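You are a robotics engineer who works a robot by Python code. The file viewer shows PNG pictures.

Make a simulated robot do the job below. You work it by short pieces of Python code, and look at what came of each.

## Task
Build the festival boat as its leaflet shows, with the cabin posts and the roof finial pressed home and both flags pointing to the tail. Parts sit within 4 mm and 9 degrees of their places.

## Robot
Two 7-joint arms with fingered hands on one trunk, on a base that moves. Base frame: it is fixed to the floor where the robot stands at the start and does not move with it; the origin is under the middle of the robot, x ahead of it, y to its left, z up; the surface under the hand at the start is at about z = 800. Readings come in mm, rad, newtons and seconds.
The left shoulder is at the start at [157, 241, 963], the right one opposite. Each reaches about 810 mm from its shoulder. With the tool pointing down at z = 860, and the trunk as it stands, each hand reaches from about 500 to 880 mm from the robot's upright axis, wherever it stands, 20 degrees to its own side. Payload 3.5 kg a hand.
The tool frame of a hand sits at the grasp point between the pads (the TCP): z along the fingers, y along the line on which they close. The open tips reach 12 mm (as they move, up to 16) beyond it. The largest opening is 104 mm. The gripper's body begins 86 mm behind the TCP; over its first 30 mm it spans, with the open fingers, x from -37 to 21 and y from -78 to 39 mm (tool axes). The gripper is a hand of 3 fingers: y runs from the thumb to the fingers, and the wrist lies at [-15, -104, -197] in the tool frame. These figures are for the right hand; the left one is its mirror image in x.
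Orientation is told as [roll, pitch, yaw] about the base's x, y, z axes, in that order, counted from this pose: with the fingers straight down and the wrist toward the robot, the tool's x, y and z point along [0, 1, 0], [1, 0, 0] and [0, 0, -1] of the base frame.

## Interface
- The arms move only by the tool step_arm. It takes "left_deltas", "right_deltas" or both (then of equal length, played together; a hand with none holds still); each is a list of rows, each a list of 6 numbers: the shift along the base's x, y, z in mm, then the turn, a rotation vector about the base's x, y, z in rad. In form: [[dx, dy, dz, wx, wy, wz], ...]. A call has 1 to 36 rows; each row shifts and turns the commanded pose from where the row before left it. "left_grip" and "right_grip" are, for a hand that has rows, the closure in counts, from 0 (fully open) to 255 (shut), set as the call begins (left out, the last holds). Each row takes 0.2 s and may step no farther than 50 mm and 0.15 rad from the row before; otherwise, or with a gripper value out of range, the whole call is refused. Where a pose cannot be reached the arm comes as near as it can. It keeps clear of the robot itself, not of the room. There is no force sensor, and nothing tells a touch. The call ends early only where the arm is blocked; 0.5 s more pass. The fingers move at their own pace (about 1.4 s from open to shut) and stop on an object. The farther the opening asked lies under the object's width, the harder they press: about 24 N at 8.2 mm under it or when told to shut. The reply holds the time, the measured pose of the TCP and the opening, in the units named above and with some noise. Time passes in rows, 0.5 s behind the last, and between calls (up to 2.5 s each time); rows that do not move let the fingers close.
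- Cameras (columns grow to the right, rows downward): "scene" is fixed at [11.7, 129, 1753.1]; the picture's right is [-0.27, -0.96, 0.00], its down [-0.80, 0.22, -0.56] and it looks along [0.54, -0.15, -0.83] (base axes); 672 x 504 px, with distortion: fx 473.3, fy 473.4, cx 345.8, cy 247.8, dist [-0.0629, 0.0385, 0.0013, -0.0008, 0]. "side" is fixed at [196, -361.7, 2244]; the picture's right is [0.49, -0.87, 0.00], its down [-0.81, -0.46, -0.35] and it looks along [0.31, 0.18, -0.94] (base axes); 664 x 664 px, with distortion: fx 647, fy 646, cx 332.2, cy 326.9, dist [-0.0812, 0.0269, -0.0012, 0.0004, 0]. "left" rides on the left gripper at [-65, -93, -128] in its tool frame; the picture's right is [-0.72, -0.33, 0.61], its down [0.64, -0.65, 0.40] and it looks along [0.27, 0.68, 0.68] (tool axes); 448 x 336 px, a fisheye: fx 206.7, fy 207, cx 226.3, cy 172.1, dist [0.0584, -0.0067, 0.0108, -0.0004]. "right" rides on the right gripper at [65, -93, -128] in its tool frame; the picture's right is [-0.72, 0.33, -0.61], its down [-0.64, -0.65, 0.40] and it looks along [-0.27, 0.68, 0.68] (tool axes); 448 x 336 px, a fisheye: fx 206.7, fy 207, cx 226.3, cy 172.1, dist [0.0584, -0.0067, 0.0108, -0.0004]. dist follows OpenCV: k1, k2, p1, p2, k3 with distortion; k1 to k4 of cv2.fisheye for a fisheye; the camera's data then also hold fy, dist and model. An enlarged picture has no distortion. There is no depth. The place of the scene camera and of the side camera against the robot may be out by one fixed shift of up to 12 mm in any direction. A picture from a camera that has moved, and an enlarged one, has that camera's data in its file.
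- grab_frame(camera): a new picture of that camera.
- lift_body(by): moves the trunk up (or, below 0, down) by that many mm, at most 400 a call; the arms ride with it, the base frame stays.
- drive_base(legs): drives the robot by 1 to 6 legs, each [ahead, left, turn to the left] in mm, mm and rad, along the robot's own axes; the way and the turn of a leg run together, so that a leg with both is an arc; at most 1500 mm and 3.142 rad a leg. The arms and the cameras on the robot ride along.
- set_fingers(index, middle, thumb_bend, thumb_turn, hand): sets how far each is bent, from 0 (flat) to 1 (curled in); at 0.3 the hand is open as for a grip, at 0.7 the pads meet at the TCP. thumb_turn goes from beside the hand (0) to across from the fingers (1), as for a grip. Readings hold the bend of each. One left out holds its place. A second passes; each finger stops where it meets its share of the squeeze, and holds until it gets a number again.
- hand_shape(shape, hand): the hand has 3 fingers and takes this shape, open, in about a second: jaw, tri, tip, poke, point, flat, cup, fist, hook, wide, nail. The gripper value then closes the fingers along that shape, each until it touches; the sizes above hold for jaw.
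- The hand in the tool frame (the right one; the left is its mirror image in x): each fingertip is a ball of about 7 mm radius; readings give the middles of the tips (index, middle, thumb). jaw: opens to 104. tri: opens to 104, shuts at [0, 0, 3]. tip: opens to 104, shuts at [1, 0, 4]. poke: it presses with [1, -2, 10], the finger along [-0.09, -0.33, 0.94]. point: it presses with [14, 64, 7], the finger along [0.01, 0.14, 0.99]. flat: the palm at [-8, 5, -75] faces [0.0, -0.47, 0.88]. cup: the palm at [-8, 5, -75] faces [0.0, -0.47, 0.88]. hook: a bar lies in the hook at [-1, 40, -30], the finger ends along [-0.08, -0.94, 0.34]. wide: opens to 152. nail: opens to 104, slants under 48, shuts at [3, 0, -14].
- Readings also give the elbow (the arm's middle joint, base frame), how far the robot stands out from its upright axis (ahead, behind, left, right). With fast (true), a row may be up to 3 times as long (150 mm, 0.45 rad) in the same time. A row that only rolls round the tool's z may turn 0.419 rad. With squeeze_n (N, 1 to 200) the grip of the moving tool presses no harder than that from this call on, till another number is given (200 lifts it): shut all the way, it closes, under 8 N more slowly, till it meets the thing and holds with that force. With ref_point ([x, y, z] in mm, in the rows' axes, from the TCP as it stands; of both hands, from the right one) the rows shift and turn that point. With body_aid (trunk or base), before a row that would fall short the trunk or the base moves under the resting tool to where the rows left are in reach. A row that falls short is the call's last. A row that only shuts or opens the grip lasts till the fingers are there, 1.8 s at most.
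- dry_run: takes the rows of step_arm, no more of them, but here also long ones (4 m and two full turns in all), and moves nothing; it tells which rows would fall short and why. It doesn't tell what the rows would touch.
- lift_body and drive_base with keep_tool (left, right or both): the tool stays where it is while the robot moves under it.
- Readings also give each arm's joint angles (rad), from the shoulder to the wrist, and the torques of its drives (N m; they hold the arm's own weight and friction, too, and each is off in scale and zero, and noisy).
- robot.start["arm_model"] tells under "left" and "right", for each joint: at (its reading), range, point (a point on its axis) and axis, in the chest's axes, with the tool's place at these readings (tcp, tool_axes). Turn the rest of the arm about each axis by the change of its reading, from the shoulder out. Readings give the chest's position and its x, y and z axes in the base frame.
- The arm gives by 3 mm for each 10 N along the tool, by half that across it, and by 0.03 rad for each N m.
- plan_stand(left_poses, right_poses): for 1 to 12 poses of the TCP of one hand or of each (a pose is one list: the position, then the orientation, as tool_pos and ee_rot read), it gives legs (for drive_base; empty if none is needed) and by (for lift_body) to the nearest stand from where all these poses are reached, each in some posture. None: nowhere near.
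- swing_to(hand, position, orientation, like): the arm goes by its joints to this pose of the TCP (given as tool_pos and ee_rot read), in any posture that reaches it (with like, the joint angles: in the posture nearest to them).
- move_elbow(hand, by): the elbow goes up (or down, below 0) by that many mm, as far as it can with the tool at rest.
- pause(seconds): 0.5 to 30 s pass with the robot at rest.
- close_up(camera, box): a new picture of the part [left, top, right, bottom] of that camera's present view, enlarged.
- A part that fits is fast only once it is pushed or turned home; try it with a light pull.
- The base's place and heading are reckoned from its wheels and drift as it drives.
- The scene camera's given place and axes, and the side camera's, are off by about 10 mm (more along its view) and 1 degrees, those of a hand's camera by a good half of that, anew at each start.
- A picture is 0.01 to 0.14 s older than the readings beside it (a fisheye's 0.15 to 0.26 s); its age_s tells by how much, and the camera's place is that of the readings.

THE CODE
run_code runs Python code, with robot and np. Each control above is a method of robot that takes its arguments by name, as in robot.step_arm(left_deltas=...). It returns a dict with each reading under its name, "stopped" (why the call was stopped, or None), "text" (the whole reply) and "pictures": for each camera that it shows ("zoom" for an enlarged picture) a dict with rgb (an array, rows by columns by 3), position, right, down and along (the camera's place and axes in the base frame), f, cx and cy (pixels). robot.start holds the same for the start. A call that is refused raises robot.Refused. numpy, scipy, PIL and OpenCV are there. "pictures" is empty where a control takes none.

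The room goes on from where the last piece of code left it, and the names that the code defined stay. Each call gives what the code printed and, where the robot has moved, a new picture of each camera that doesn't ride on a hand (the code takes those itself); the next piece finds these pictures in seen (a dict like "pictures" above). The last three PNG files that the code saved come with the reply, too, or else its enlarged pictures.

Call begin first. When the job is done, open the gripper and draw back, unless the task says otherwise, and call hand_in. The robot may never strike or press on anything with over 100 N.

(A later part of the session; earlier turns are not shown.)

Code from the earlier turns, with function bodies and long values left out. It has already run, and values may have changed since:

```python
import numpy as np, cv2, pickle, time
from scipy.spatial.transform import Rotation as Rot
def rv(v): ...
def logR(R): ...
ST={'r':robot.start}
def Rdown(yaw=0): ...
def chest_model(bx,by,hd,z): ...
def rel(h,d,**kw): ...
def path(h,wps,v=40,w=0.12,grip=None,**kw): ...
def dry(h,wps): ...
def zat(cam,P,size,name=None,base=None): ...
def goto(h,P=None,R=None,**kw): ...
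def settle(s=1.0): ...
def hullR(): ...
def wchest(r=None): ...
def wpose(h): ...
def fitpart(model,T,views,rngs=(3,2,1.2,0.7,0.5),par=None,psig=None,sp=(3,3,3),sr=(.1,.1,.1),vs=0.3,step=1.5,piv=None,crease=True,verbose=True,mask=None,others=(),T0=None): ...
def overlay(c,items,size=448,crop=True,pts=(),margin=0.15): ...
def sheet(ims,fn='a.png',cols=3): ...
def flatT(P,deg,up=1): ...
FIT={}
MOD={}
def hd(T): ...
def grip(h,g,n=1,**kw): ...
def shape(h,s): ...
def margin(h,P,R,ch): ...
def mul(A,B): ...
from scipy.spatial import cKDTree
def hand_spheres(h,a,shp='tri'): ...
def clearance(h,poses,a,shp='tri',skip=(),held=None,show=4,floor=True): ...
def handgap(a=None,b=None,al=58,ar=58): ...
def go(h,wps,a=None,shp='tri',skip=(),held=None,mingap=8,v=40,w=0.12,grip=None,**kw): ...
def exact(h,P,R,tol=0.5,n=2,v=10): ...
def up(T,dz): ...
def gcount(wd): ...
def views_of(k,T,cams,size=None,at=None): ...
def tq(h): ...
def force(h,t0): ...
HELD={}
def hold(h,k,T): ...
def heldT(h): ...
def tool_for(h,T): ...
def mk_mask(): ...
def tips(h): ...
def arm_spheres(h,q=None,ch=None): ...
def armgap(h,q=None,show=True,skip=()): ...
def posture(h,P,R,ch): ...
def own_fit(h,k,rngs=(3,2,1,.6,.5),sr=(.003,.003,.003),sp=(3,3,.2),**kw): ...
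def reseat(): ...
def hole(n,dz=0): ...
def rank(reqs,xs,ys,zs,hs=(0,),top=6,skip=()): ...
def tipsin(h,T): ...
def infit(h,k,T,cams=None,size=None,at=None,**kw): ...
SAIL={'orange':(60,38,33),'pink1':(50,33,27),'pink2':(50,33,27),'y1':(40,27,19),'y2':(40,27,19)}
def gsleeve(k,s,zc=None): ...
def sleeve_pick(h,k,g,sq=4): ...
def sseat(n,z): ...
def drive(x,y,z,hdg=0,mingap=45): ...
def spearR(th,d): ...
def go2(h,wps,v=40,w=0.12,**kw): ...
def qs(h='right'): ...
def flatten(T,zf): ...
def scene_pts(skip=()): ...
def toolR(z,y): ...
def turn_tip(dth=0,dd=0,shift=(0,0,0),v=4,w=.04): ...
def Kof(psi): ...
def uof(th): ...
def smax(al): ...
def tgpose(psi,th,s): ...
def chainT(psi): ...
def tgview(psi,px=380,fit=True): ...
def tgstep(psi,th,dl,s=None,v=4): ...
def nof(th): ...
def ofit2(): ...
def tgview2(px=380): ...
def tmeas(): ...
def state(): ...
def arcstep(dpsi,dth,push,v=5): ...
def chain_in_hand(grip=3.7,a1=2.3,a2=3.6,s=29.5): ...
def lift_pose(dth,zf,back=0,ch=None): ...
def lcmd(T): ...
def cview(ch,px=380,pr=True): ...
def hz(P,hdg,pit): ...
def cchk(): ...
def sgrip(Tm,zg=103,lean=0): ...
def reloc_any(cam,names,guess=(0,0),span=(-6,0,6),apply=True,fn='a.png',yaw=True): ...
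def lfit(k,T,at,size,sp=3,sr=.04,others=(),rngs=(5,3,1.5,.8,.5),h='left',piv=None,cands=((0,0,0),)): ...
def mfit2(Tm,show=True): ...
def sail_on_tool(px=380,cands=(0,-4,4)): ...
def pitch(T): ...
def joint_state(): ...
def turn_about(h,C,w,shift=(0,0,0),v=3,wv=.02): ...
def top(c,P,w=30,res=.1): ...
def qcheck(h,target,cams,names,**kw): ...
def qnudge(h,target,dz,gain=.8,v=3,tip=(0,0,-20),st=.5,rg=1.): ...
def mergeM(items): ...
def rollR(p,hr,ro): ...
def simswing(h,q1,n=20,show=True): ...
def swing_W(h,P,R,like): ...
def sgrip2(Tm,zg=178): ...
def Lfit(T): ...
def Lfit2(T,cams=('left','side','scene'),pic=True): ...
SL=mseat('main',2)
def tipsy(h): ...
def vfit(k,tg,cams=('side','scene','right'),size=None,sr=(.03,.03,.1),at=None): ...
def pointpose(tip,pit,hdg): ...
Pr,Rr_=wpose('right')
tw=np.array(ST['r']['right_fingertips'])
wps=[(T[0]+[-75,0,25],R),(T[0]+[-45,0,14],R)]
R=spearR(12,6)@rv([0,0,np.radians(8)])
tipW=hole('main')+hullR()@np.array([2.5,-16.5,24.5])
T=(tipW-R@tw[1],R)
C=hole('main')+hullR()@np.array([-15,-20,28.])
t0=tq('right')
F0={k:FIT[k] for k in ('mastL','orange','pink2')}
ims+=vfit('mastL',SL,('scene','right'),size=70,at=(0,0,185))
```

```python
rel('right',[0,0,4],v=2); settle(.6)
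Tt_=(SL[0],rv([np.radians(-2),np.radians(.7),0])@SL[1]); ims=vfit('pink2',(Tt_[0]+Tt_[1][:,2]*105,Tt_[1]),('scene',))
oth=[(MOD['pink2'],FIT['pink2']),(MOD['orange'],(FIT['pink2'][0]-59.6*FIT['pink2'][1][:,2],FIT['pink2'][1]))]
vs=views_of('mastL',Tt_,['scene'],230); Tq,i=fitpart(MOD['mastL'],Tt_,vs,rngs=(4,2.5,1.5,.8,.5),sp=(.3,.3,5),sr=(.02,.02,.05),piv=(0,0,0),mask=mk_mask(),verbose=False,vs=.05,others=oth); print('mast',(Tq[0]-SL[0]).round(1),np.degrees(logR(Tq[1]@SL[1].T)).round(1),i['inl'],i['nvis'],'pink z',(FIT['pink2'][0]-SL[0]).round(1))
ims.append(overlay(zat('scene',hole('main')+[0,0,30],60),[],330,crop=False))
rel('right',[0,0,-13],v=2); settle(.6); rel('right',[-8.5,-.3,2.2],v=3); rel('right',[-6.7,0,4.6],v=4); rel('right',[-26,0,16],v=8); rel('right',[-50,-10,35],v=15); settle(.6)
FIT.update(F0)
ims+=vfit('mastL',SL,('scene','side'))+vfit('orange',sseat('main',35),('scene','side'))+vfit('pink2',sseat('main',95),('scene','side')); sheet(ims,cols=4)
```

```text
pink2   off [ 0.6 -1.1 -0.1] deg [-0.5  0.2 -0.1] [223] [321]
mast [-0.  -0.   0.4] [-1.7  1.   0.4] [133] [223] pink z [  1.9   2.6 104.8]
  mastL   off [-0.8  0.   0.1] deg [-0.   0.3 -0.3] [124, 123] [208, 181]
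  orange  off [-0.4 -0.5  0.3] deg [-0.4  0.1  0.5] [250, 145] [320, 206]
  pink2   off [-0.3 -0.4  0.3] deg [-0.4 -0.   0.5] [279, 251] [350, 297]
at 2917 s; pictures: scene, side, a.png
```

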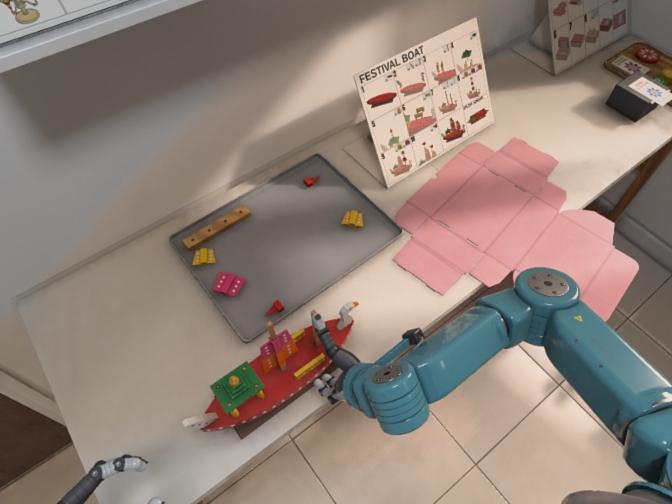

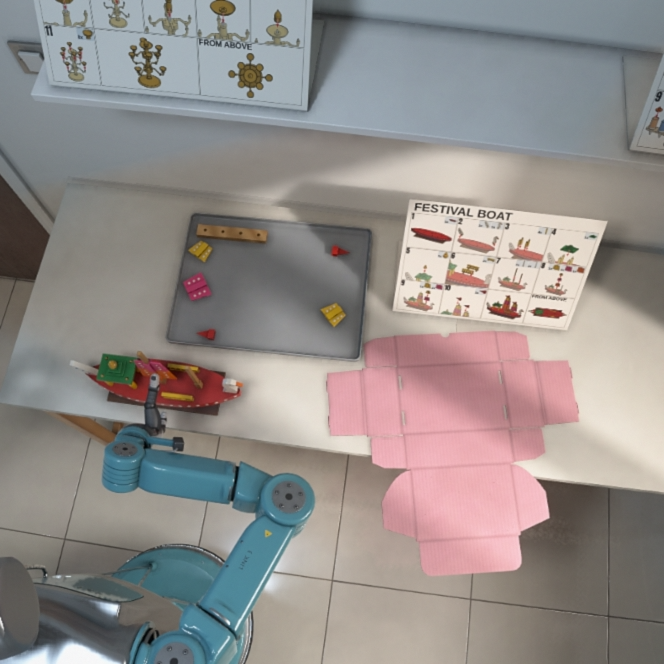

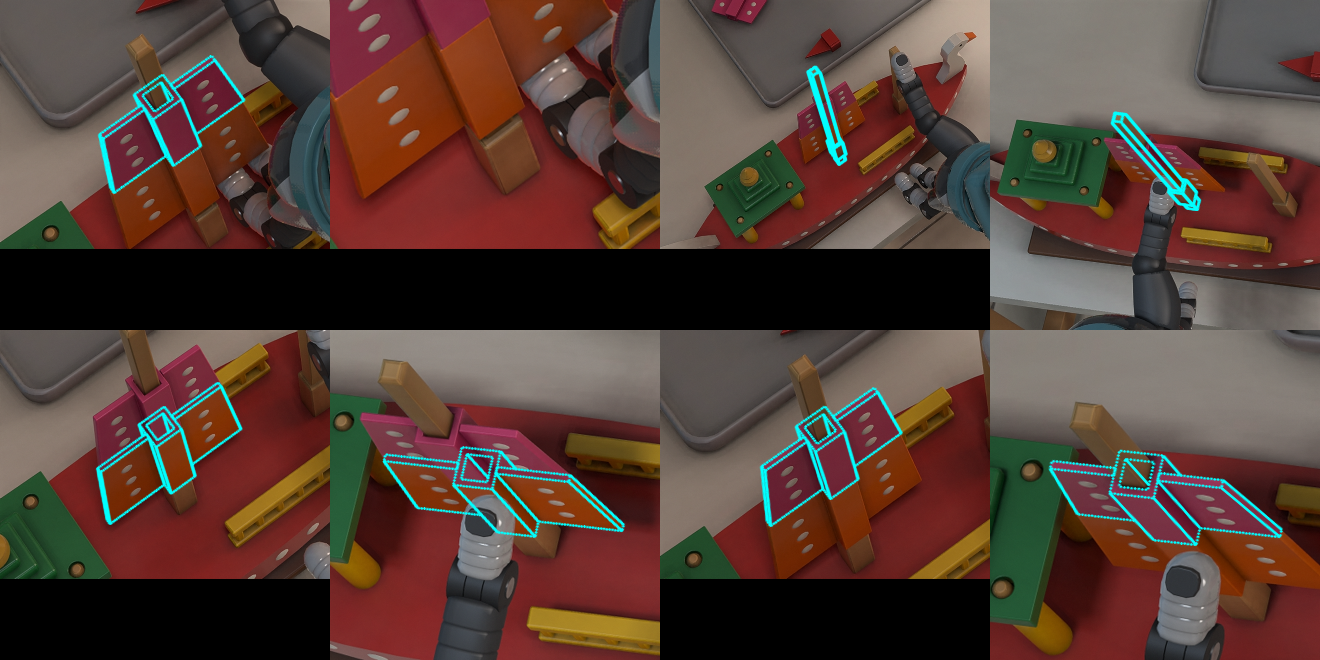

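```python
reseat(); print(SAIL)
def gB(k,h,tau,lam,zg):
    sg=(-1 if h=='left' else 1)*tau; l=np.radians(lam); z=np.array([0,sg*np.cos(l),-np.sin(l)]); R=toolR(z,[tau,0,0]); return np.array([0,0,zg])-3.8*z,R
def seatT(n,z,tau): return hole(n,z),hullR()@rv([0,0,0 if tau>0 else np.pi])
def hgap2(hA,TA,aA,shA,hB,TB,aB,shB):
    C1,r1,N1=hand_spheres(hA,aA,shA); C2,r2,N2=hand_spheres(hB,aB,shB); D=np.linalg.norm((C1@TA[1].T+TA[0])[:,None]-(C2@TB[1].T+TB[0])[None],axis=2)-r1[:,None]-r2[None]
    i,j=np.unravel_index(D.argmin(),D.shape); return round(float(D[i,j]),1),N1[i],N2[j]
k='y2'
for s in (1,-1):
    gA=gsleeve(k,s); print('s',s,'pick yaw',np.degrees(np.arctan2(*mul(FIT[k],gA)[1][1::-1,1])).round(0))
    rank([('right',*mul(FIT[k],gA))],(-10,48),(-250,-120,0,100),(1075,1150),hs=(0,.5,-.4),top=3)
    for tau in (1,-1):
        for lam in (0,20):
            print('   tau',tau,'lam',lam,[hgap2('right',gA,aA,'tip','left',gB(k,'left',tau,lam,20),aB,'tri') for aA,aB in ((25,22),(25,13),(36,13))])
```

```text
{'orange': (60, 38, 33), 'pink1': (50, 33, 27), 'pink2': (50, 33, 27), 'y1': (40, 27, 19), 'y2': (40, 27, 19)}
s 1 pick yaw -45.0
  stand (48, 100, 1150, 0.5) margin 0.6 armgap 138 mastL
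  stand (48, 100, 1150, 0) margin 0.63 armgap 144 swan
  stand (48, 100, 1150, -0.4) margin 0.66 armgap 121 swan
   tau 1 lam 0 [(-11.8, 'middle', 'index'), (-5.9, 'middle', 'index'), (-5.9, 'middle', 'index')]
   tau 1 lam 20 [(-12.8, 'middle', 'index'), (-7.1, 'middle', 'index'), (-7.1, 'middle', 'index')]
   tau -1 lam 0 [(1.7, 'middle', 'thumb'), (6.6, 'thumb', 'middle'), (8.9, 'middle', 'thumb')]
   tau -1 lam 20 [(1.7, 'middle', 'thumb'), (7.2, 'thumb', 'middle'), (8.4, 'middle', 'thumb')]
s -1 pick yaw 135.0
  stand (48, -120, 1075, 0.5) margin 0.63 armgap 28 leaflet
  stand (-10, -250, 1150, 0.5) margin 0.49 armgap 28 leaflet
  stand (48, -250, 1150, 0.5) margin 0.6 armgap 27 leaflet
   tau 1 lam 0 [(1.6, 'middle', 'middle'), (4.8, 'thumb', 'index'), (6.9, 'middle', 'index')]
   tau 1 lam 20 [(2.9, 'middle', 'index'), (4.4, 'thumb', 'index'), (5.9, 'middle', 'index')]
   tau -1 lam 0 [(-7.2, 'middle', 'thumb'), (-1.4, 'middle', 'thumb'), (-1.4, 'middle', 'thumb')]
   tau -1 lam 20 [(-4.9, 'middle', 'thumb'), (0.4, 'middle', 'thumb'), (0.4, 'middle', 'thumb')]
at 2917 s; pictures: none, as the robot has not moved
```

```python
def gAt(k,s,tilt):
    P,R=gsleeve(k,s); Q=rv([0,0,np.radians(tilt)]); c=np.array([.6,0,P[2]]); return c+Q@(P-c),Q@R
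for t in (0,12,20,-12): print(t,gAt('y2',1,t)[1][:,2].round(2),[hgap2('right',gAt('y2',1,t),aA,'tip','left',gB('y2','left',-1,15,20),aB,'tri') for aA,aB in ((25,21),(25,13),(36,13))])
def find_handover(hA,gA,hB,gBb,RA0,RB1,ch,n=4000,seed=0,box=((500,620),(-240,-20),(930,1040)),top=5,shB='tri'):
    rs=np.random.RandomState(seed); Rs=Rot.random(n,random_state=seed).as_matrix(); pts=np.vstack([v[::3] for kk,v in scene_pts().items() if kk in('mastL','mastS','swan','finial','roof','pink2','leaflet','y1','y2') and FIT.get(kk,(np.array([0,0,900]),))[0][2]>0]); tr=cKDTree(pts); out=[]
    for R in Rs:
        a=np.linalg.norm(logR(R@gA[1]@RA0.T)); b=np.linalg.norm(logR(R@gBb[1]@RB1.T))
        if a>2.0 or b>2.0: continue
        for rep in range(2):
            P=np.array([rs.uniform(*b_) for b_ in box]); T=(P-R@np.array([0,0,20.]),R); A=mul(T,gA); B=mul(T,gBb); ok=True; ms=[]; gs=[]; qq=[]
            for h,X in ((hA,A),(hB,B),(hB,(B[0]-B[1][:,2]*55,B[1])),(hA,(A[0]-A[1][:,2]*55,A[1]))):
                p=posture(h,*X,ch)
                if p is None or p[1]<.3 or abs(p[0][5])<.3 or p[0][1]>1.35 or margin(h,*X,ch)<.3: ok=False; break
                C,Rr,_=hand_spheres(h,25); C=C@X[1].T+X[0]; C2,R2=arm_spheres(h,p[0],ch); C=np.vstack([C,C2]); Rr=np.r_[Rr,R2]
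                g=min((tr.query(C)[0]-Rr).min(),np.where(C[:,0]+Rr>290,C[:,2]-Rr-815,999).min()); 
                if g<35: ok=False; break
                ms.append(p[1]); gs.append(g); qq.append(p[0])
            if ok: out.append((min(min(ms),.6)-.12*(a+b)-(P[2]-930)/900+min(min(gs),70)/300,T,a,b,min(ms),min(gs),qq))
    out.sort(key=lambda t:-t[0])
    for o in out[:top]: print(' %.2f'%o[0],(o[1][0]).round(0),'part z',o[1][1][:,2].round(2),'x',o[1][1][:,0].round(2),'rotA %.2f rotB %.2f m %.2f gap %.0f'%o[2:6],o[6][0].round(1),o[6][1].round(1))
    return out
gA=gAt('y2',1,15); gBb=gB('y2','left',-1,15,20); S1=seatT('main',145,-1); print(mul(S1,gBb),clearance('left',[mul(S1,gBb)],21,skip=('mastL','pink2')))
chH=chest_model(-60,-100,0,1222); print(posture('left',*mul(S1,gBb),chH),posture('left',*mul(up(S1,75),gBb),chH))
HO=find_handover('right',gA,'left',gBb,mul(FIT['y2'],gA)[1],mul(S1,gBb)[1],chH)
```

```text
0 [-1.  0.  0.] [(2.5, 'middle', 'thumb'), (6.9, 'thumb', 'middle'), (8.5, 'middle', 'thumb')]
12 [-0.98 -0.21  0.  ] [(5.4, 'middle', 'thumb'), (6.9, 'thumb', 'middle'), (11.0, 'middle', 'thumb')]
20 [-0.94 -0.34  0.  ] [(7.9, 'middle', 'thumb'), (6.9, 'thumb', 'middle'), (12.3, 'middle', 'thumb')]
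-12 [-0.98  0.21  0.  ] [(-1.0, 'middle', 'thumb'), (4.6, 'middle', 'thumb'), (4.6, 'middle', 'thumb')]
 gaps: finial 52.3 (palm2 @0), orange 56.3 (middle @0), roof 68.4 (palm2 @0), mastS 77.3 (middle @0)
(array([ 383.35,   23.23, 1016.05]), array([[-0.01,  1.  ,  0.04],
       [ 0.26,  0.04, -0.97],
       [-0.97,  0.  , -0.26]])) 52.33367846098966
(array([ 0.37,  1.07, -0.65,  2.14,  1.31, -0.21,  1.07]), np.float64(0.3762318306923915), array([  60.24,  396.26, 1070.44])) (array([ 0.39,  1.05, -0.42,  2.26,  1.23, -0.45,  1.31]), np.float64(0.2496276074632493), array([  66.5 ,  396.17, 1073.1 ]))
 0.53 [540. -92. 934.] part z [0.96 0.21 0.18] x [-0.13 -0.22  0.97] rotA 1.05 rotB 1.43 m 0.68 gap 74 [ 1.1  0.3 -1.1  1.4  0.8 -0.8  0.9] [ 1.4  0.3 -1.4  0.8 -1.2  1.1 -1.4]
 0.50 [485. -74. 954.] part z [ 0.98  0.19 -0.01] x [ 0.02 -0.05  1.  ] rotA 0.98 rotB 1.59 m 0.70 gap 73 [ 1.3  0.3 -1.3  1.5  0.8 -1.1  1.1] [ 1.3  0.5 -1.3  1.  -1.1  1.1 -1.3]
 0.48 [ 601.  -64. 1007.] part z [ 0.73 -0.07  0.69] x [-0.68 -0.23  0.7 ] rotA 1.12 rotB 0.83 m 0.58 gap 74 [ 0.9  0.2 -1.   1.4 -0.4 -0.6  1.5] [ 1.4  0.2 -1.   0.8  1.5 -1.1  1.3]
 0.45 [ 504.  -89. 1030.] part z [0.93 0.15 0.33] x [-0.34  0.01  0.94] rotA 0.99 rotB 1.23 m 0.65 gap 96 [ 1.3  0.3 -1.2  1.8  0.4 -1.2  1.2] [ 1.3  0.5 -1.2  1.2 -1.2  1.  -1.4]
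 0.44 [ 553. -148. 1023.] part z [0.93 0.15 0.33] x [-0.34  0.01  0.94] rotA 0.99 rotB 1.23 m 0.59 gap 81 [ 1.3  0.4 -1.1  1.6  0.5 -1.1  1. ] [ 1.4  0.2 -1.3  0.7 -1.1  1.  -1.6]
at 2917 s; pictures: none, as the robot has not moved
```

```python
def flatH(C,hdg,pit,H):
    R=flatT([0,0,0],hdg)[1]; R=rv(np.cross(R[:,2],[0,0,1])*np.radians(pit))@R; return np.asarray(C,float)-R[:,2]*H/2,R
PK=mul(FIT['y2'],gA)
print('pick'); rank([('right',*PK),('right',*up(PK,60))],(-100,-60,-20,20),(-160,-100,-40),(1050,1100,1150,1222),top=8)
for C,hg,pt in (((540,-90,945),20,10),((530,-90,950),30,15),((560,-110,950),30,15),((540,-90,950),12,12)):
    T=flatH(C,hg,pt,40); print(C,hg,pt); rank([('right',*mul(T,gA)),('left',*mul(T,gBb)),('left',*mul(S1,gBb)),('left',*mul(up(S1,75),gBb))],(-100,-60),(-100,-40),(1180,1222),top=2); print('    ',clearance('left',[mul(T,gBb)],21,show=0))
```

```text
pick
  stand (20, -40, 1222, 0) margin 0.63 armgap 144 rim
  stand (20, -40, 1150, 0) margin 0.53 armgap 120 floor
  stand (20, -100, 1222, 0) margin 0.54 armgap 139 floor
  stand (-20, -40, 1222, 0) margin 0.72 armgap 144 rim
  stand (-20, -40, 1150, 0) margin 0.56 armgap 130 floor
  stand (-20, -100, 1222, 0) margin 0.66 armgap 144 rim
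  stand (-20, -160, 1222, 0) margin 0.59 armgap 144 rim
  stand (-60, -40, 1222, 0) margin 0.52 armgap 144 rim
(540, -90, 945) 20 10
  stand (-100, -100, 1222, 0) margin 0.4 armgap 66 mastL
  stand (-100, -40, 1222, 0) margin 0.32 armgap 70 mastL
     72.13302790287678
(530, -90, 950) 30 15
  stand (-100, -100, 1222, 0) margin 0.4 armgap 40 mastL
  stand (-100, -40, 1222, 0) margin 0.37 armgap 40 mastL
     33.014609221066486
(560, -110, 950) 30 15
  stand (-100, -100, 1222, 0) margin 0.4 armgap 36 mastL
  stand (-100, -40, 1222, 0) margin 0.37 armgap 39 mastL
     44.682380229478994
(540, -90, 950) 12 12
  stand (-100, -100, 1180, 0) margin 0.3 armgap 80 mastL
  stand (-100, -40, 1180, 0) margin 0.27 armgap 83 finial
     77.76029975227597
at 2917 s; pictures: none, as the robot has not moved
```

```python
Pr,Rr_=wpose('right'); go2('right',[(Pr+[-30,-60,60],Rr_)],v=20); shape('right','tip'); settle(.5); qs()
wps=[(np.array([290,-230,1110.]),spearR(45,10)@rv([0,0,0])),(np.array([380,-250,1120.]),Rdown(-10))]
print(dry('right',wps)[:200]); 
chS=chest_model(-70,-80,0,1222); TH=flatH((535,-90,948),20,12,40)
for h,X in (('right',PK),('right',mul(TH,gA)),('left',mul(TH,gBb)),('left',mul(S1,gBb)),('left',mul(up(S1,75),gBb))): p=posture(h,*X,chS); print(h,p[0].round(2),round(p[1],2))
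```

```text
q [ 1.35  0.63 -1.26  2.35 -2.41  1.69  1.51] elb [ 126. -358. 1143.] tcp [ 296.6  -83.8 1068.2] chest [-148.   20. 1222.] [-316.0, 438.0] [508.0, 240.0, 605.0, 463.0]
every row is in reach
right fingertips at the last pose, as now bent (base frame): [[501.0, -33.0, 1118.0], [443.0, -58.0, 1167.0], [387.0, -65.0, 1117.0]]
right [ 1.05  0.25 -0.9   0.76  0.24 -1.    1.44] 0.65
right [ 1.15  0.39 -1.14  1.48  0.73 -0.88  0.76] 0.79
left [ 1.22  0.4  -1.29  1.1  -1.29  0.82 -1.23] 0.8
left [ 0.37  0.94 -0.6   2.12  1.18 -0.32  1.15] 0.4
left [ 0.43  0.91 -0.42  2.24  1.13 -0.56  1.33] 0.27
at 2919 s; pictures: scene, side
```

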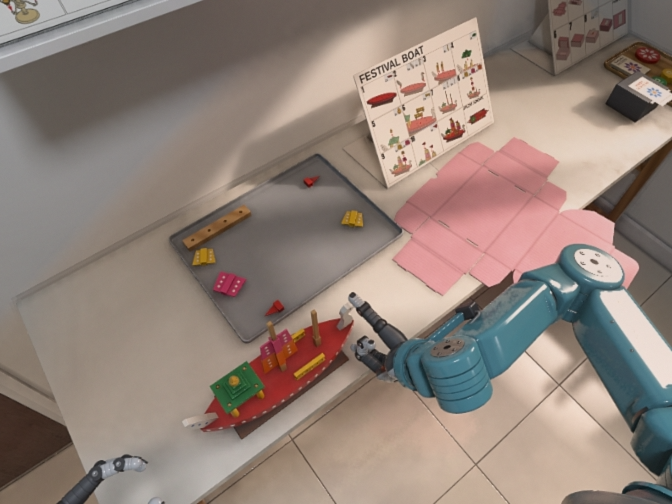

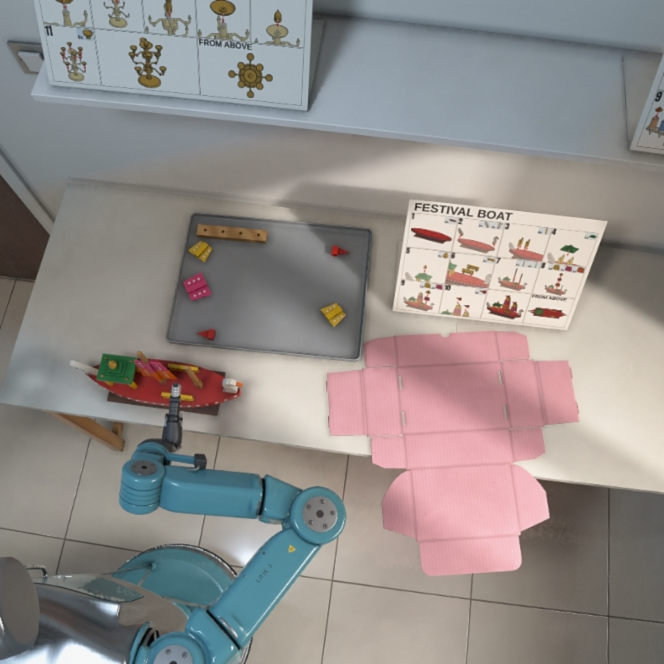

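```python
def home(h,P,R,a=60,mingap=45,like=None):
    q=posture(h,P,R,wchest())[0] if like is None else np.array(like); ps,mp,lo,hi=simswing(h,q,n=16); g=clearance(h,ps,a,show=0); hg=min((handgap(p,None) if h=='left' else handgap(None,p))[0] for p in ps)
    print(' swing',q.round(1),'box',lo.round(0),hi.round(0),'gap %.0f hands %.0f'%(g,hg))
    if min(g,hg)<mingap: raise RuntimeError('swing too close')
    swing_W(h,P,R,q); qs(h)
go2('right',[(np.array([280,-300,1120.]),Rr_)],v=30)
try: home('right',np.array([330,-330,1080.]),Rdown(-10))
except Exception as e: print(e)
```

```text
swing [ 1.5  1.2 -1.1  2.   1.1 -1.4  0.9] box [ 274. -335. 1080.] [ 416. -158. 1307.] gap 269 hands 352
 q [ 1.44  1.21 -1.08  1.97  1.08 -1.44  0.9 ] elb [  11. -476. 1202.] tcp [ 330.8 -330.3 1080.5] chest [-147.   21. 1223.] [-316.0, 438.0] [582.0, 240.0, 605.0, 584.0]
at 2926 s; pictures: scene, side
```

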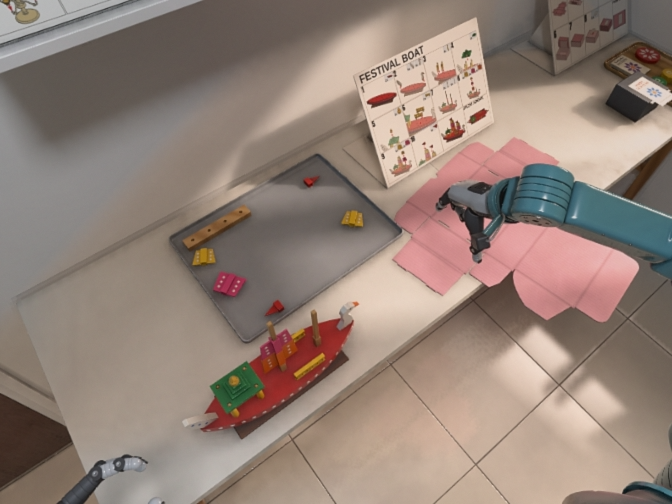

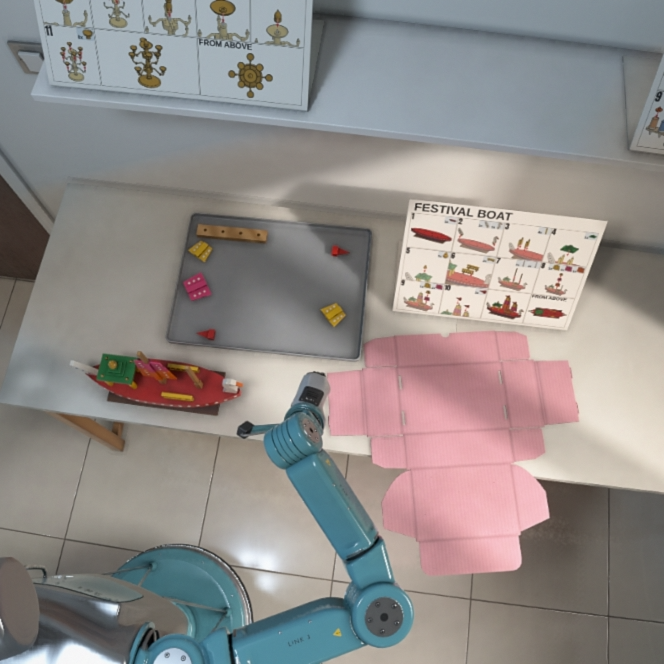

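```python
drive(-70,-80,1222,0); k='y2'
go('right',[(np.array([540,-320,960.]),Rdown(-30))],shp='tip',v=30); settle(.6)
reloc_any('right',('y2','flag2','flag1','pink1','y1','swan'),(0,0),span=(-5,0,5),fn='b.png')
FIT[k]=flatten(own_fit('right',k,sr=(.003,.003,.05)),804.5); print(FIT[k][0],hd(FIT[k]))
grip('right',gcount(58),n=2); PK=mul(FIT[k],gA); go('right',[up(PK,45)],shp='tip',v=20); settle(.5); armgap('right'); qs()
print(ST['r']['right_fingertips'],clearance('right',[PK],36,'tip',skip=(k,)))
```

```text
drive gaps [(143, 'mastL'), (233, 'swan')]
 base [-62.46 -71.79   0.02] chest z 1221.0
 gaps: floor 144.6 (index @8), swan inf (index @0), leaflet inf (index @0)
   y2 [0.9 0.8 0. ] q 0.92 n 183
   flag2 [ 0.6  0.9 -0. ] q 0.90 n 124
 yaw -0.02 deg, shift [-0.7 -0.8] res [0.2 0.2]
[ 608.77 -312.72  811.4 ] -45.037092498169045
 gaps: y2 35.0 (thumb @6), floor 45.2 (index @6), rim 50.8 (index @6)
 arm right swan 178, rim 188, floor 200
 q [ 1.18  0.46 -1.2   1.06  0.48 -1.14  1.62] elb [ 256. -409. 1093.] tcp [ 621.9 -325.2  860.8] chest [ -24.  -77. 1222.] [-317.0, 437.0] [722.0, 240.0, 605.0, 425.0]
 gaps: floor 0.2 (index @0), rim 26.0 (index @0), leaflet 82.2 (index @0)
[[-0.2, 35.6, 4.3], [-8.9, -4.4, -47.2], [0.3, -37.6, 3.0]] 0.24644660940668928
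at 2935 s; pictures: scene, side, b.png
```

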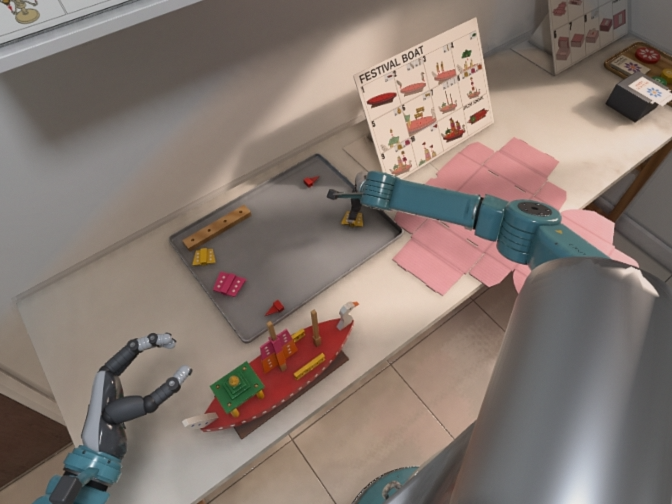

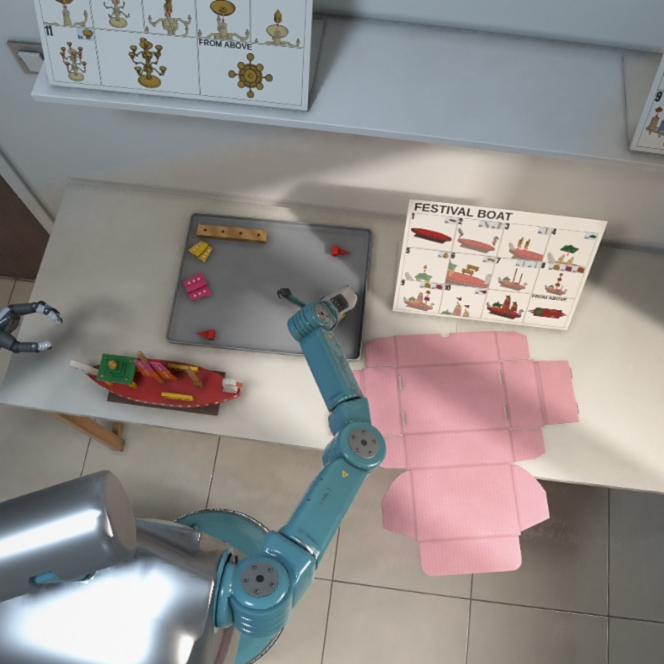

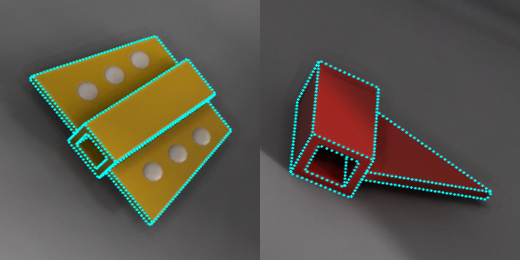

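```python
T=sleeve_pick('right',k,gA,sq=4)
```

```text
centre [ 0.28  0.65 -0.16] tool axes [ 0.59 -0.26  0.33]
  centre [-1.14  0.13 -4.09] tool axes [-1.75 -0.89  3.77]
  centre [ 0.55 -0.1  -1.63] tool axes [-0.12  0.47  1.65]
  centre [ 0.45 -0.03 -0.3 ] tool axes [0.21 0.34 0.37]
 F [-0.01 -0.05  0.2 ] [array([ 0.99,  0.13, 55.24]), array([  2.56,   0.26, -17.95])]
 closed [[0.3, 21.4, 4.2], [-9.2, -3.1, -54.0], [0.0, -27.4, 3.1]] 31.8 [ 0.34 -0.17 -0.29]
 part moved [-1.46  0.95  0.08]
 lifted [[0.3, 21.4, 4.2], [-9.0, -2.9, -54.9], [0.0, -27.4, 3.1]]
 P [ 607.97 -310.49  820.16] x [0.04 0.02 1.  ] tips in part [ 0.8  -0.72 43.09] [ 0.95  0.37 -5.71] ['127/161'] 31.8
 P [ 607.89 -310.1   820.78] x [0.05 0.01 1.  ] tips in part [ 0.56 -0.51 43.43] [ 0.21  0.56 -5.37] ['128/164'] 32.6
at 2948 s; pictures: scene, side, a.png
```

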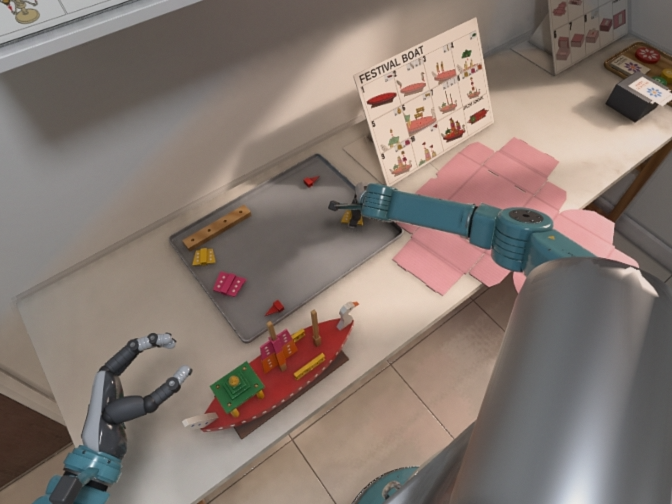

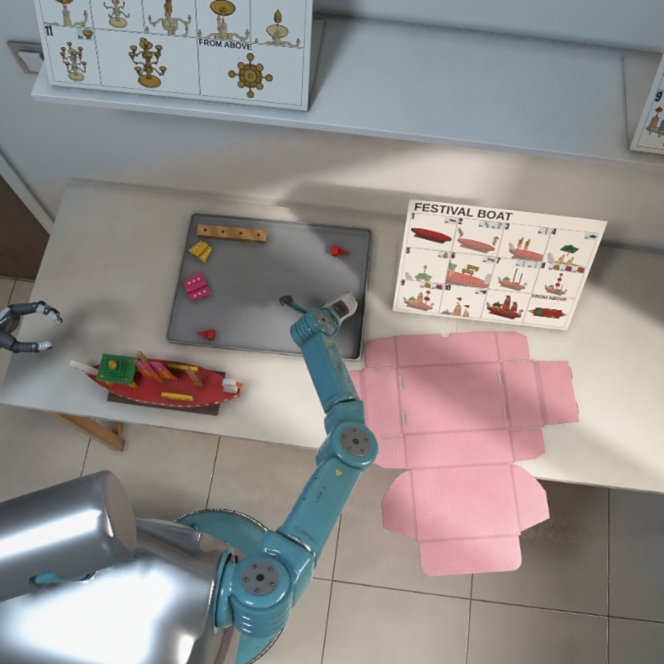

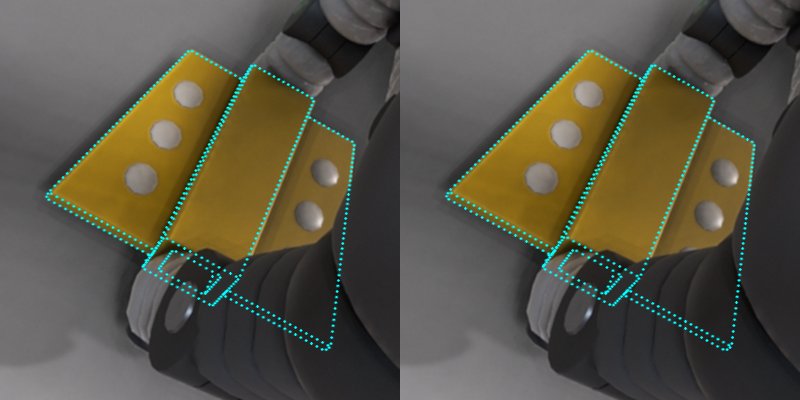

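```python
A=tool_for('right',TH); Pr,Rr_=wpose('right')
go('right',[(Pr+[0,0,50],Rr_),(A[0]+[10,-60,0],A[1]),A],a=25,shp='tip',held=HELD['right'],mingap=3,v=20,w=.08); settle(.5); armgap('right')
T,im=infit('right',k,heldT('right'),sr=(.05,.05,.1)); hold('right',k,T); FIT[k]=T
B=mul(T,gBb); pre=(B[0]-B[1][:,2]*45,B[1]); grip('left',gcount(28),n=1)
wps=[(np.array([480,150,1130.]),wpose('left')[1]),(pre[0]+[10,40,70],pre[1]),pre]; print(dry('left',wps+[B])[:200])
go('left',wps,v=25,w=.1,skip=(k,)); settle(.6); qs('left'); armgap('left')
def hfit2(k,T,hB,px=380,cams=None,sr=.05):
    hA='right' if hB=='left' else 'left'; vs=views_of(k,T,cams or [hB,hA,'side','scene']); best=None
    for c in ((0,0,0),(3,0,0),(-3,0,0),(0,3,0),(0,-3,0)):
        T2,i=fitpart(MOD[k],(T[0]+T[1]@np.array(c,float),T[1]),vs,rngs=(4,2.5,1.5,.8,.5),sp=(3,3,3),sr=(sr,)*3,mask=mk_mask(),verbose=False,vs=[.01]+[1.3]*(len(vs)-1),step=1.)
        if best is None or sum(i['inl'])>sum(best[1]['inl']): best=(T2,i)
        if i['inl'][0]>.6*i['nvis'][0]>20 and i['inl'][1]>.5*i['nvis'][1]: break
    T2,i=best; print('  moved',(T2[0]-T[0]).round(1),np.degrees(logR(T2[1]@T[1].T)).round(1),i['inl'],i['nvis'],np.linalg.norm(i['sh'],axis=1).round(1),'tips',np.round(tipsin(hB,T2),1).tolist())
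    return T2,[overlay(v,[(MOD[k],(T2[0]+s,T2[1]))],px,crop=False) for v,s in zip(vs,i['sh'])]
T2,ims=hfit2(k,T,'left'); sheet(ims,cols=4)
```

```text
gaps: floor 8.1 (part @0), rim 35.7 (index @0), mastS 68.2 (cam @15)
 arm right mastS 145, swan 154, pink2 193
 P [516.44 -97.59 944.42] x [-0.2  -0.09  0.98] tips in part [ 0.12 -0.52 43.59] [ 0.1  -0.44 -5.23] ['130/156'] 30.8
left hand would fall short: row 3, 4, 5 (row 3: joint 3, 7 at its end (1 is at the shoulder); short by 91.0 mm and 0.646 rad; another posture of the arm reaches the last pose; with body_aid the robot 
left hand would fall short: row 3, 4 (row 3: joint 3, 7 at its end (1 is at the shoulder); short by 91.0 mm and 0.646 rad; another posture of the arm reaches the last pose; with body_aid the robot looks for a place from which the rows are in reach)
left fingertips at the last pose, as now bent (base frame): [[502.0, 207.0, 934.0], [487.0, 197.0, 930.0], [488.0, 196.0, 973.0]]
Traceback (most recent call last):
  File "code424", line 7, in <module>
    go('left',wps,v=25,w=.1,skip=(k,)); settle(.6); qs('left'); armgap('left')
    ~~^^^^^^^^^^^^^^^^^^^^^^^^^^^^^^^^
RuntimeError: not in reach
at 2954 s; pictures: scene, side, 14431_zoom.png
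```

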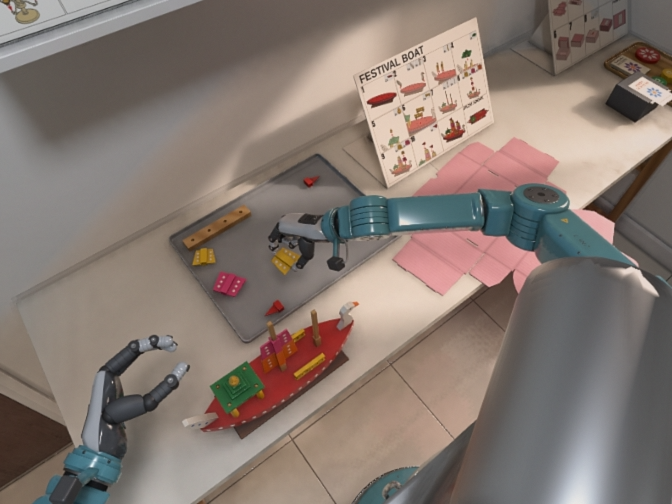

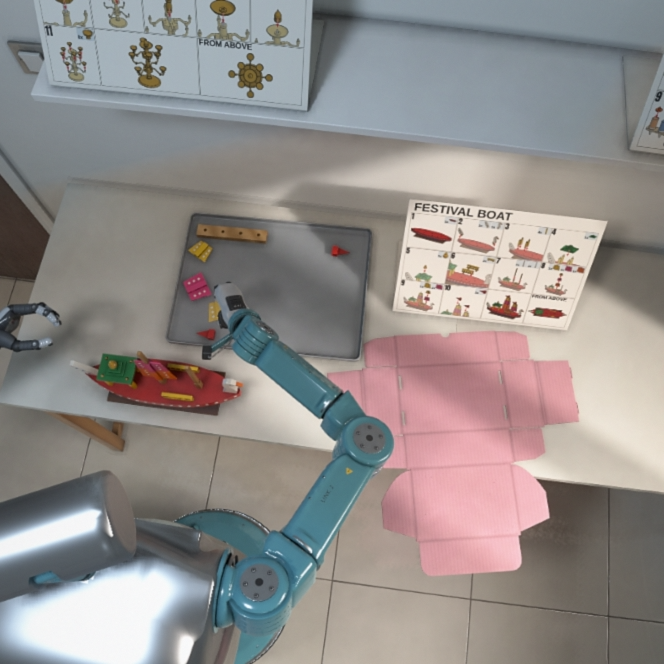

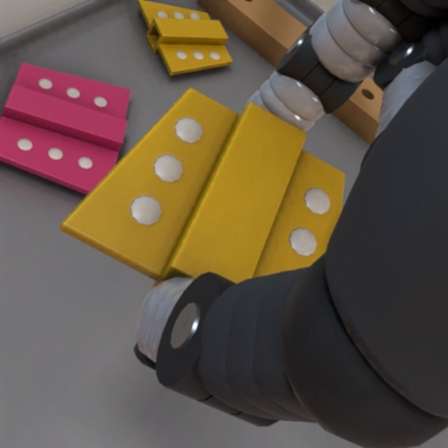

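```python
def hfit2(k,T,hB,px=380,cams=None,sr=.05):
    hA='right' if hB=='left' else 'left'; vs=views_of(k,T,cams or [hB,hA,'side','scene']); best=None
    for c in ((0,0,0),(3,0,0),(-3,0,0),(0,3,0),(0,-3,0)):
        T2,i=fitpart(MOD[k],(T[0]+T[1]@np.array(c,float),T[1]),vs,rngs=(4,2.5,1.5,.8,.5),sp=(3,3,3),sr=(sr,)*3,mask=mk_mask(),verbose=False,vs=[.01]+[1.3]*(len(vs)-1),step=1.)
        if best is None or sum(i['inl'])>sum(best[1]['inl']): best=(T2,i)
        if i['inl'][0]>.6*i['nvis'][0]>20 and i['inl'][1]>.5*i['nvis'][1]: break
    T2,i=best; print('  moved',(T2[0]-T[0]).round(1),np.degrees(logR(T2[1]@T[1].T)).round(1),i['inl'],i['nvis'],np.linalg.norm(i['sh'],axis=1).round(1),'tips',np.round(tipsin(hB,T2),1).tolist())
    return T2,[overlay(v,[(MOD[k],(T2[0]+s,T2[1]))],px,crop=False) for v,s in zip(vs,i['sh'])]
qs('left'); good=None
for pit in (20,35,50):
    R1=toolR([0,-np.cos(np.radians(pit)),-np.sin(np.radians(pit))],[1,0,0])
    for via in ([(np.array([420,130,1110.]),R1)],[(np.array([420,130,1110.]),R1),(np.array([500,40,1080.]),R1)]):
        wps=via+[(pre[0]+[10,40,70],pre[1]),pre]; t=dry('left',wps+[B]); print(pit,len(via),t[:110].replace('\n',' '))
        if 'every row' in t and good is None: good=wps
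```

```text
q [ 0.5   1.55 -0.69  2.09  0.36  0.43  2.58] elb [  15.  478. 1206.] tcp [ 371.5  160.5 1143. ] chest [ -24.  -77. 1222.] [-317.0, 437.0] [641.0, 240.0, 605.0, 434.0]
20 1 left hand would fall short: row 2, 3, 4, 5 (row 2: joint 3, 7 at its end (1 is at the shoulder); short by 12.0
20 2 left hand would fall short: row 4, 5, 6 (row 4: joint 3, 7 at its end (1 is at the shoulder); short by 39.0 mm
35 1 left hand would fall short: row 1, 2, 3, 4, 5 (row 1: joint 3, 7 at its end (1 is at the shoulder); short by 2
35 2 left hand would fall short: row 1, 3, 4, 5, 6 (row 1: joint 3, 7 at its end (1 is at the shoulder); short by 2
50 1 left hand would fall short: row 1, 2, 3, 4, 5 (row 1: joint 3, 7 at its end (1 is at the shoulder); short by 4
50 2 left hand would fall short: row 1, 2, 3, 4, 5, 6 (row 1: joint 3, 7 at its end (1 is at the shoulder); short b
at 2954 s; pictures: scene, side
```

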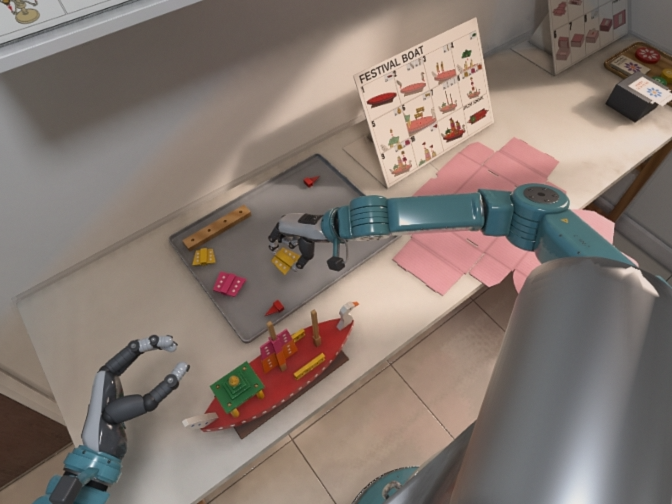

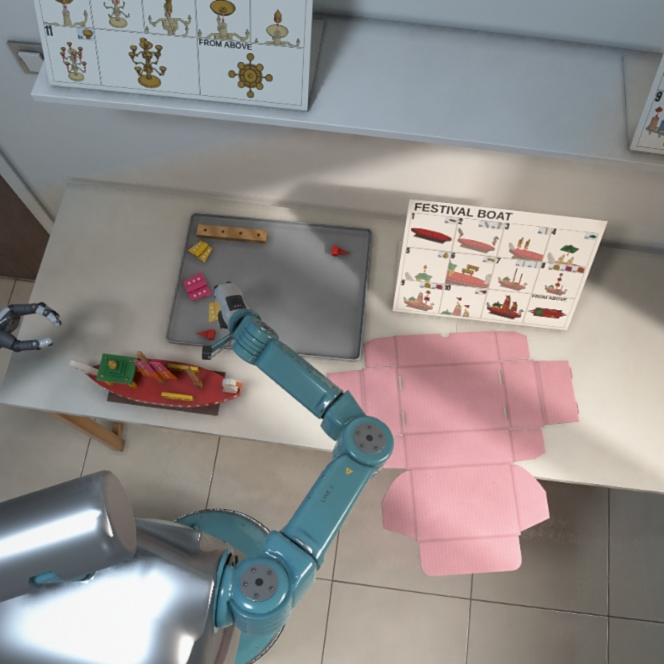

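```python
def flipw(q): q=np.array(q,float); w=lambda x:(x+np.pi)%(2*np.pi)-np.pi; q[4]=w(q[4]+np.pi); q[5]=-q[5]; q[6]=w(q[6]+np.pi); return q
Pq=pre[0]+[0,70,130]; q=posture('left',Pq,pre[1],wchest())[0]; q=q if q[5]<0 else flipw(q); print(q.round(2))
home('left',Pq,pre[1],a=22,like=q)
wps=[(pre[0]+[0,20,50],pre[1]),pre]; print(dry('left',wps+[B])[:100])
go('left',wps,v=20,w=.1,skip=(k,)); settle(.6); qs('left'); armgap('left')
T2,ims=hfit2(k,T,'left'); sheet(ims,cols=4)
```

```text
[ 1.41  0.72 -1.21  1.39  1.94 -1.05  2.05]
 swing [ 1.4  0.7 -1.2  1.4  1.9 -1.   2.1] box [ 371.   28. 1057.] [ 572.  220. 1144.] gap 204 hands 96
 q [ 1.38  0.7  -1.15  1.39  1.89 -1.08  2.07] elb [ 227.  358. 1159.] tcp [ 529.8   28.7 1082.2] chest [ -23.  -77. 1223.] [-317.0, 437.0] [641.0, 240.0, 490.0, 434.0]
every row is in reach
left fingertips at the last pose, as now bent (base frame): [[526.0, 168.0, 93
 gaps: roof 84.4 (palm2 @7), flag1 85.3 (middle @7), post0 92.3 (palm2 @7)
 hands (np.float64(26.2), 'index', 'index')
 q [ 1.18  0.5  -1.23  1.23  1.79 -0.86  1.95] elb [ 236.  305. 1096.] tcp [531.2 -41.6 952.4] chest [ -24.  -77. 1224.] [-317.0, 437.0] [641.0, 240.0, 436.0, 434.0]
 arm left finial 95, mastL 105, pink2 105
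  moved [-0.1 -0.   1.3] [-0.2  0.2 -0.4] [171, 196, 115, 263] [233, 239, 140, 327] [0.  0.5 0.4 1.1] tips [[-22.4, -41.2, 41.9], [-22.3, -45.4, 24.2], [20.6, -44.1, 32.7]]
at 2959 s; pictures: scene, side, a.png
```

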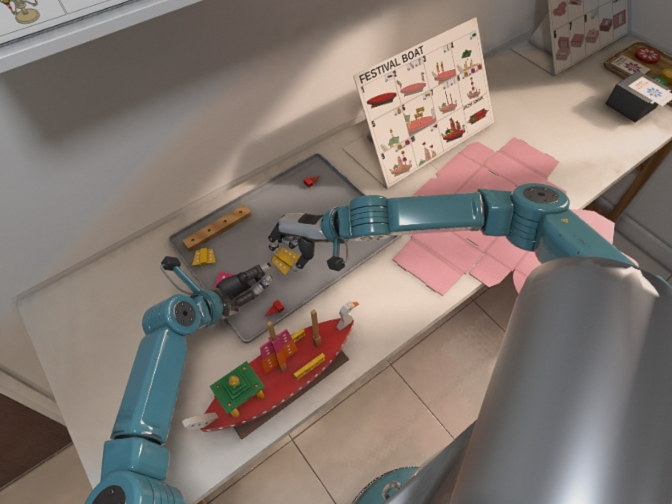

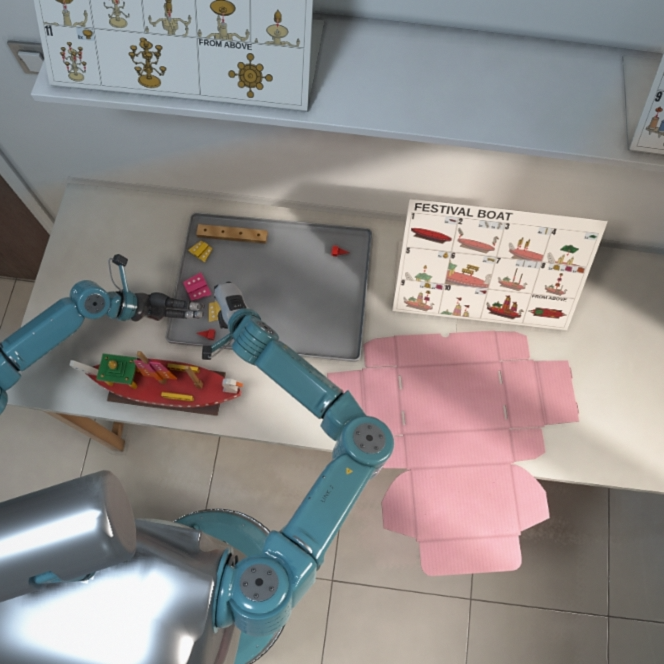

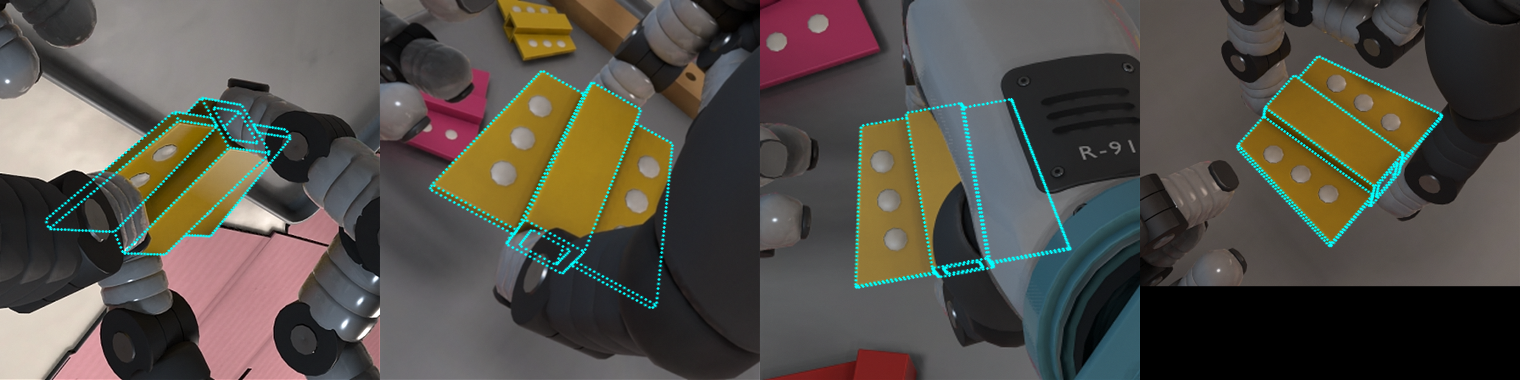

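```python
def take_approach(k,T2,hB,g,stages=(14,0)):
    for d in stages:
        B=mul(T2,g); Pt=B[0]-B[1][:,2]*d+B[1][:,1]*1.2
        if d: goto(hB,Pt,B[1],v=8,w=.04); settle(.5)
        else: exact(hB,Pt,B[1],v=5,tol=.6)
        T2,ims=hfit2(k,T2,hB)
    return T2,ims
T2,ims=take_approach(k,T2,'left',gBb); sheet(ims,cols=4)
```

```text
moved [ 0.1  0.1 -0.1] [ 0.   0.1 -0.1] [172, 147, 92, 196] [228, 181, 118, 241] [0.  0.5 0.8 0.7] tips [[-22.7, -10.2, 30.3], [-22.6, -14.6, 12.6], [20.3, -13.3, 21.1]]
  moved [-0.3  0.2  0.4] [-0.2  0.1 -0. ] [163, 130, 79, 174] [220, 153, 111, 221] [0.  0.6 0.5 0.6] tips [[-23.1, 3.2, 29.0], [-23.0, -1.2, 11.3], [19.9, 0.2, 19.7]]
at 2963 s; pictures: scene, side, a.png
```

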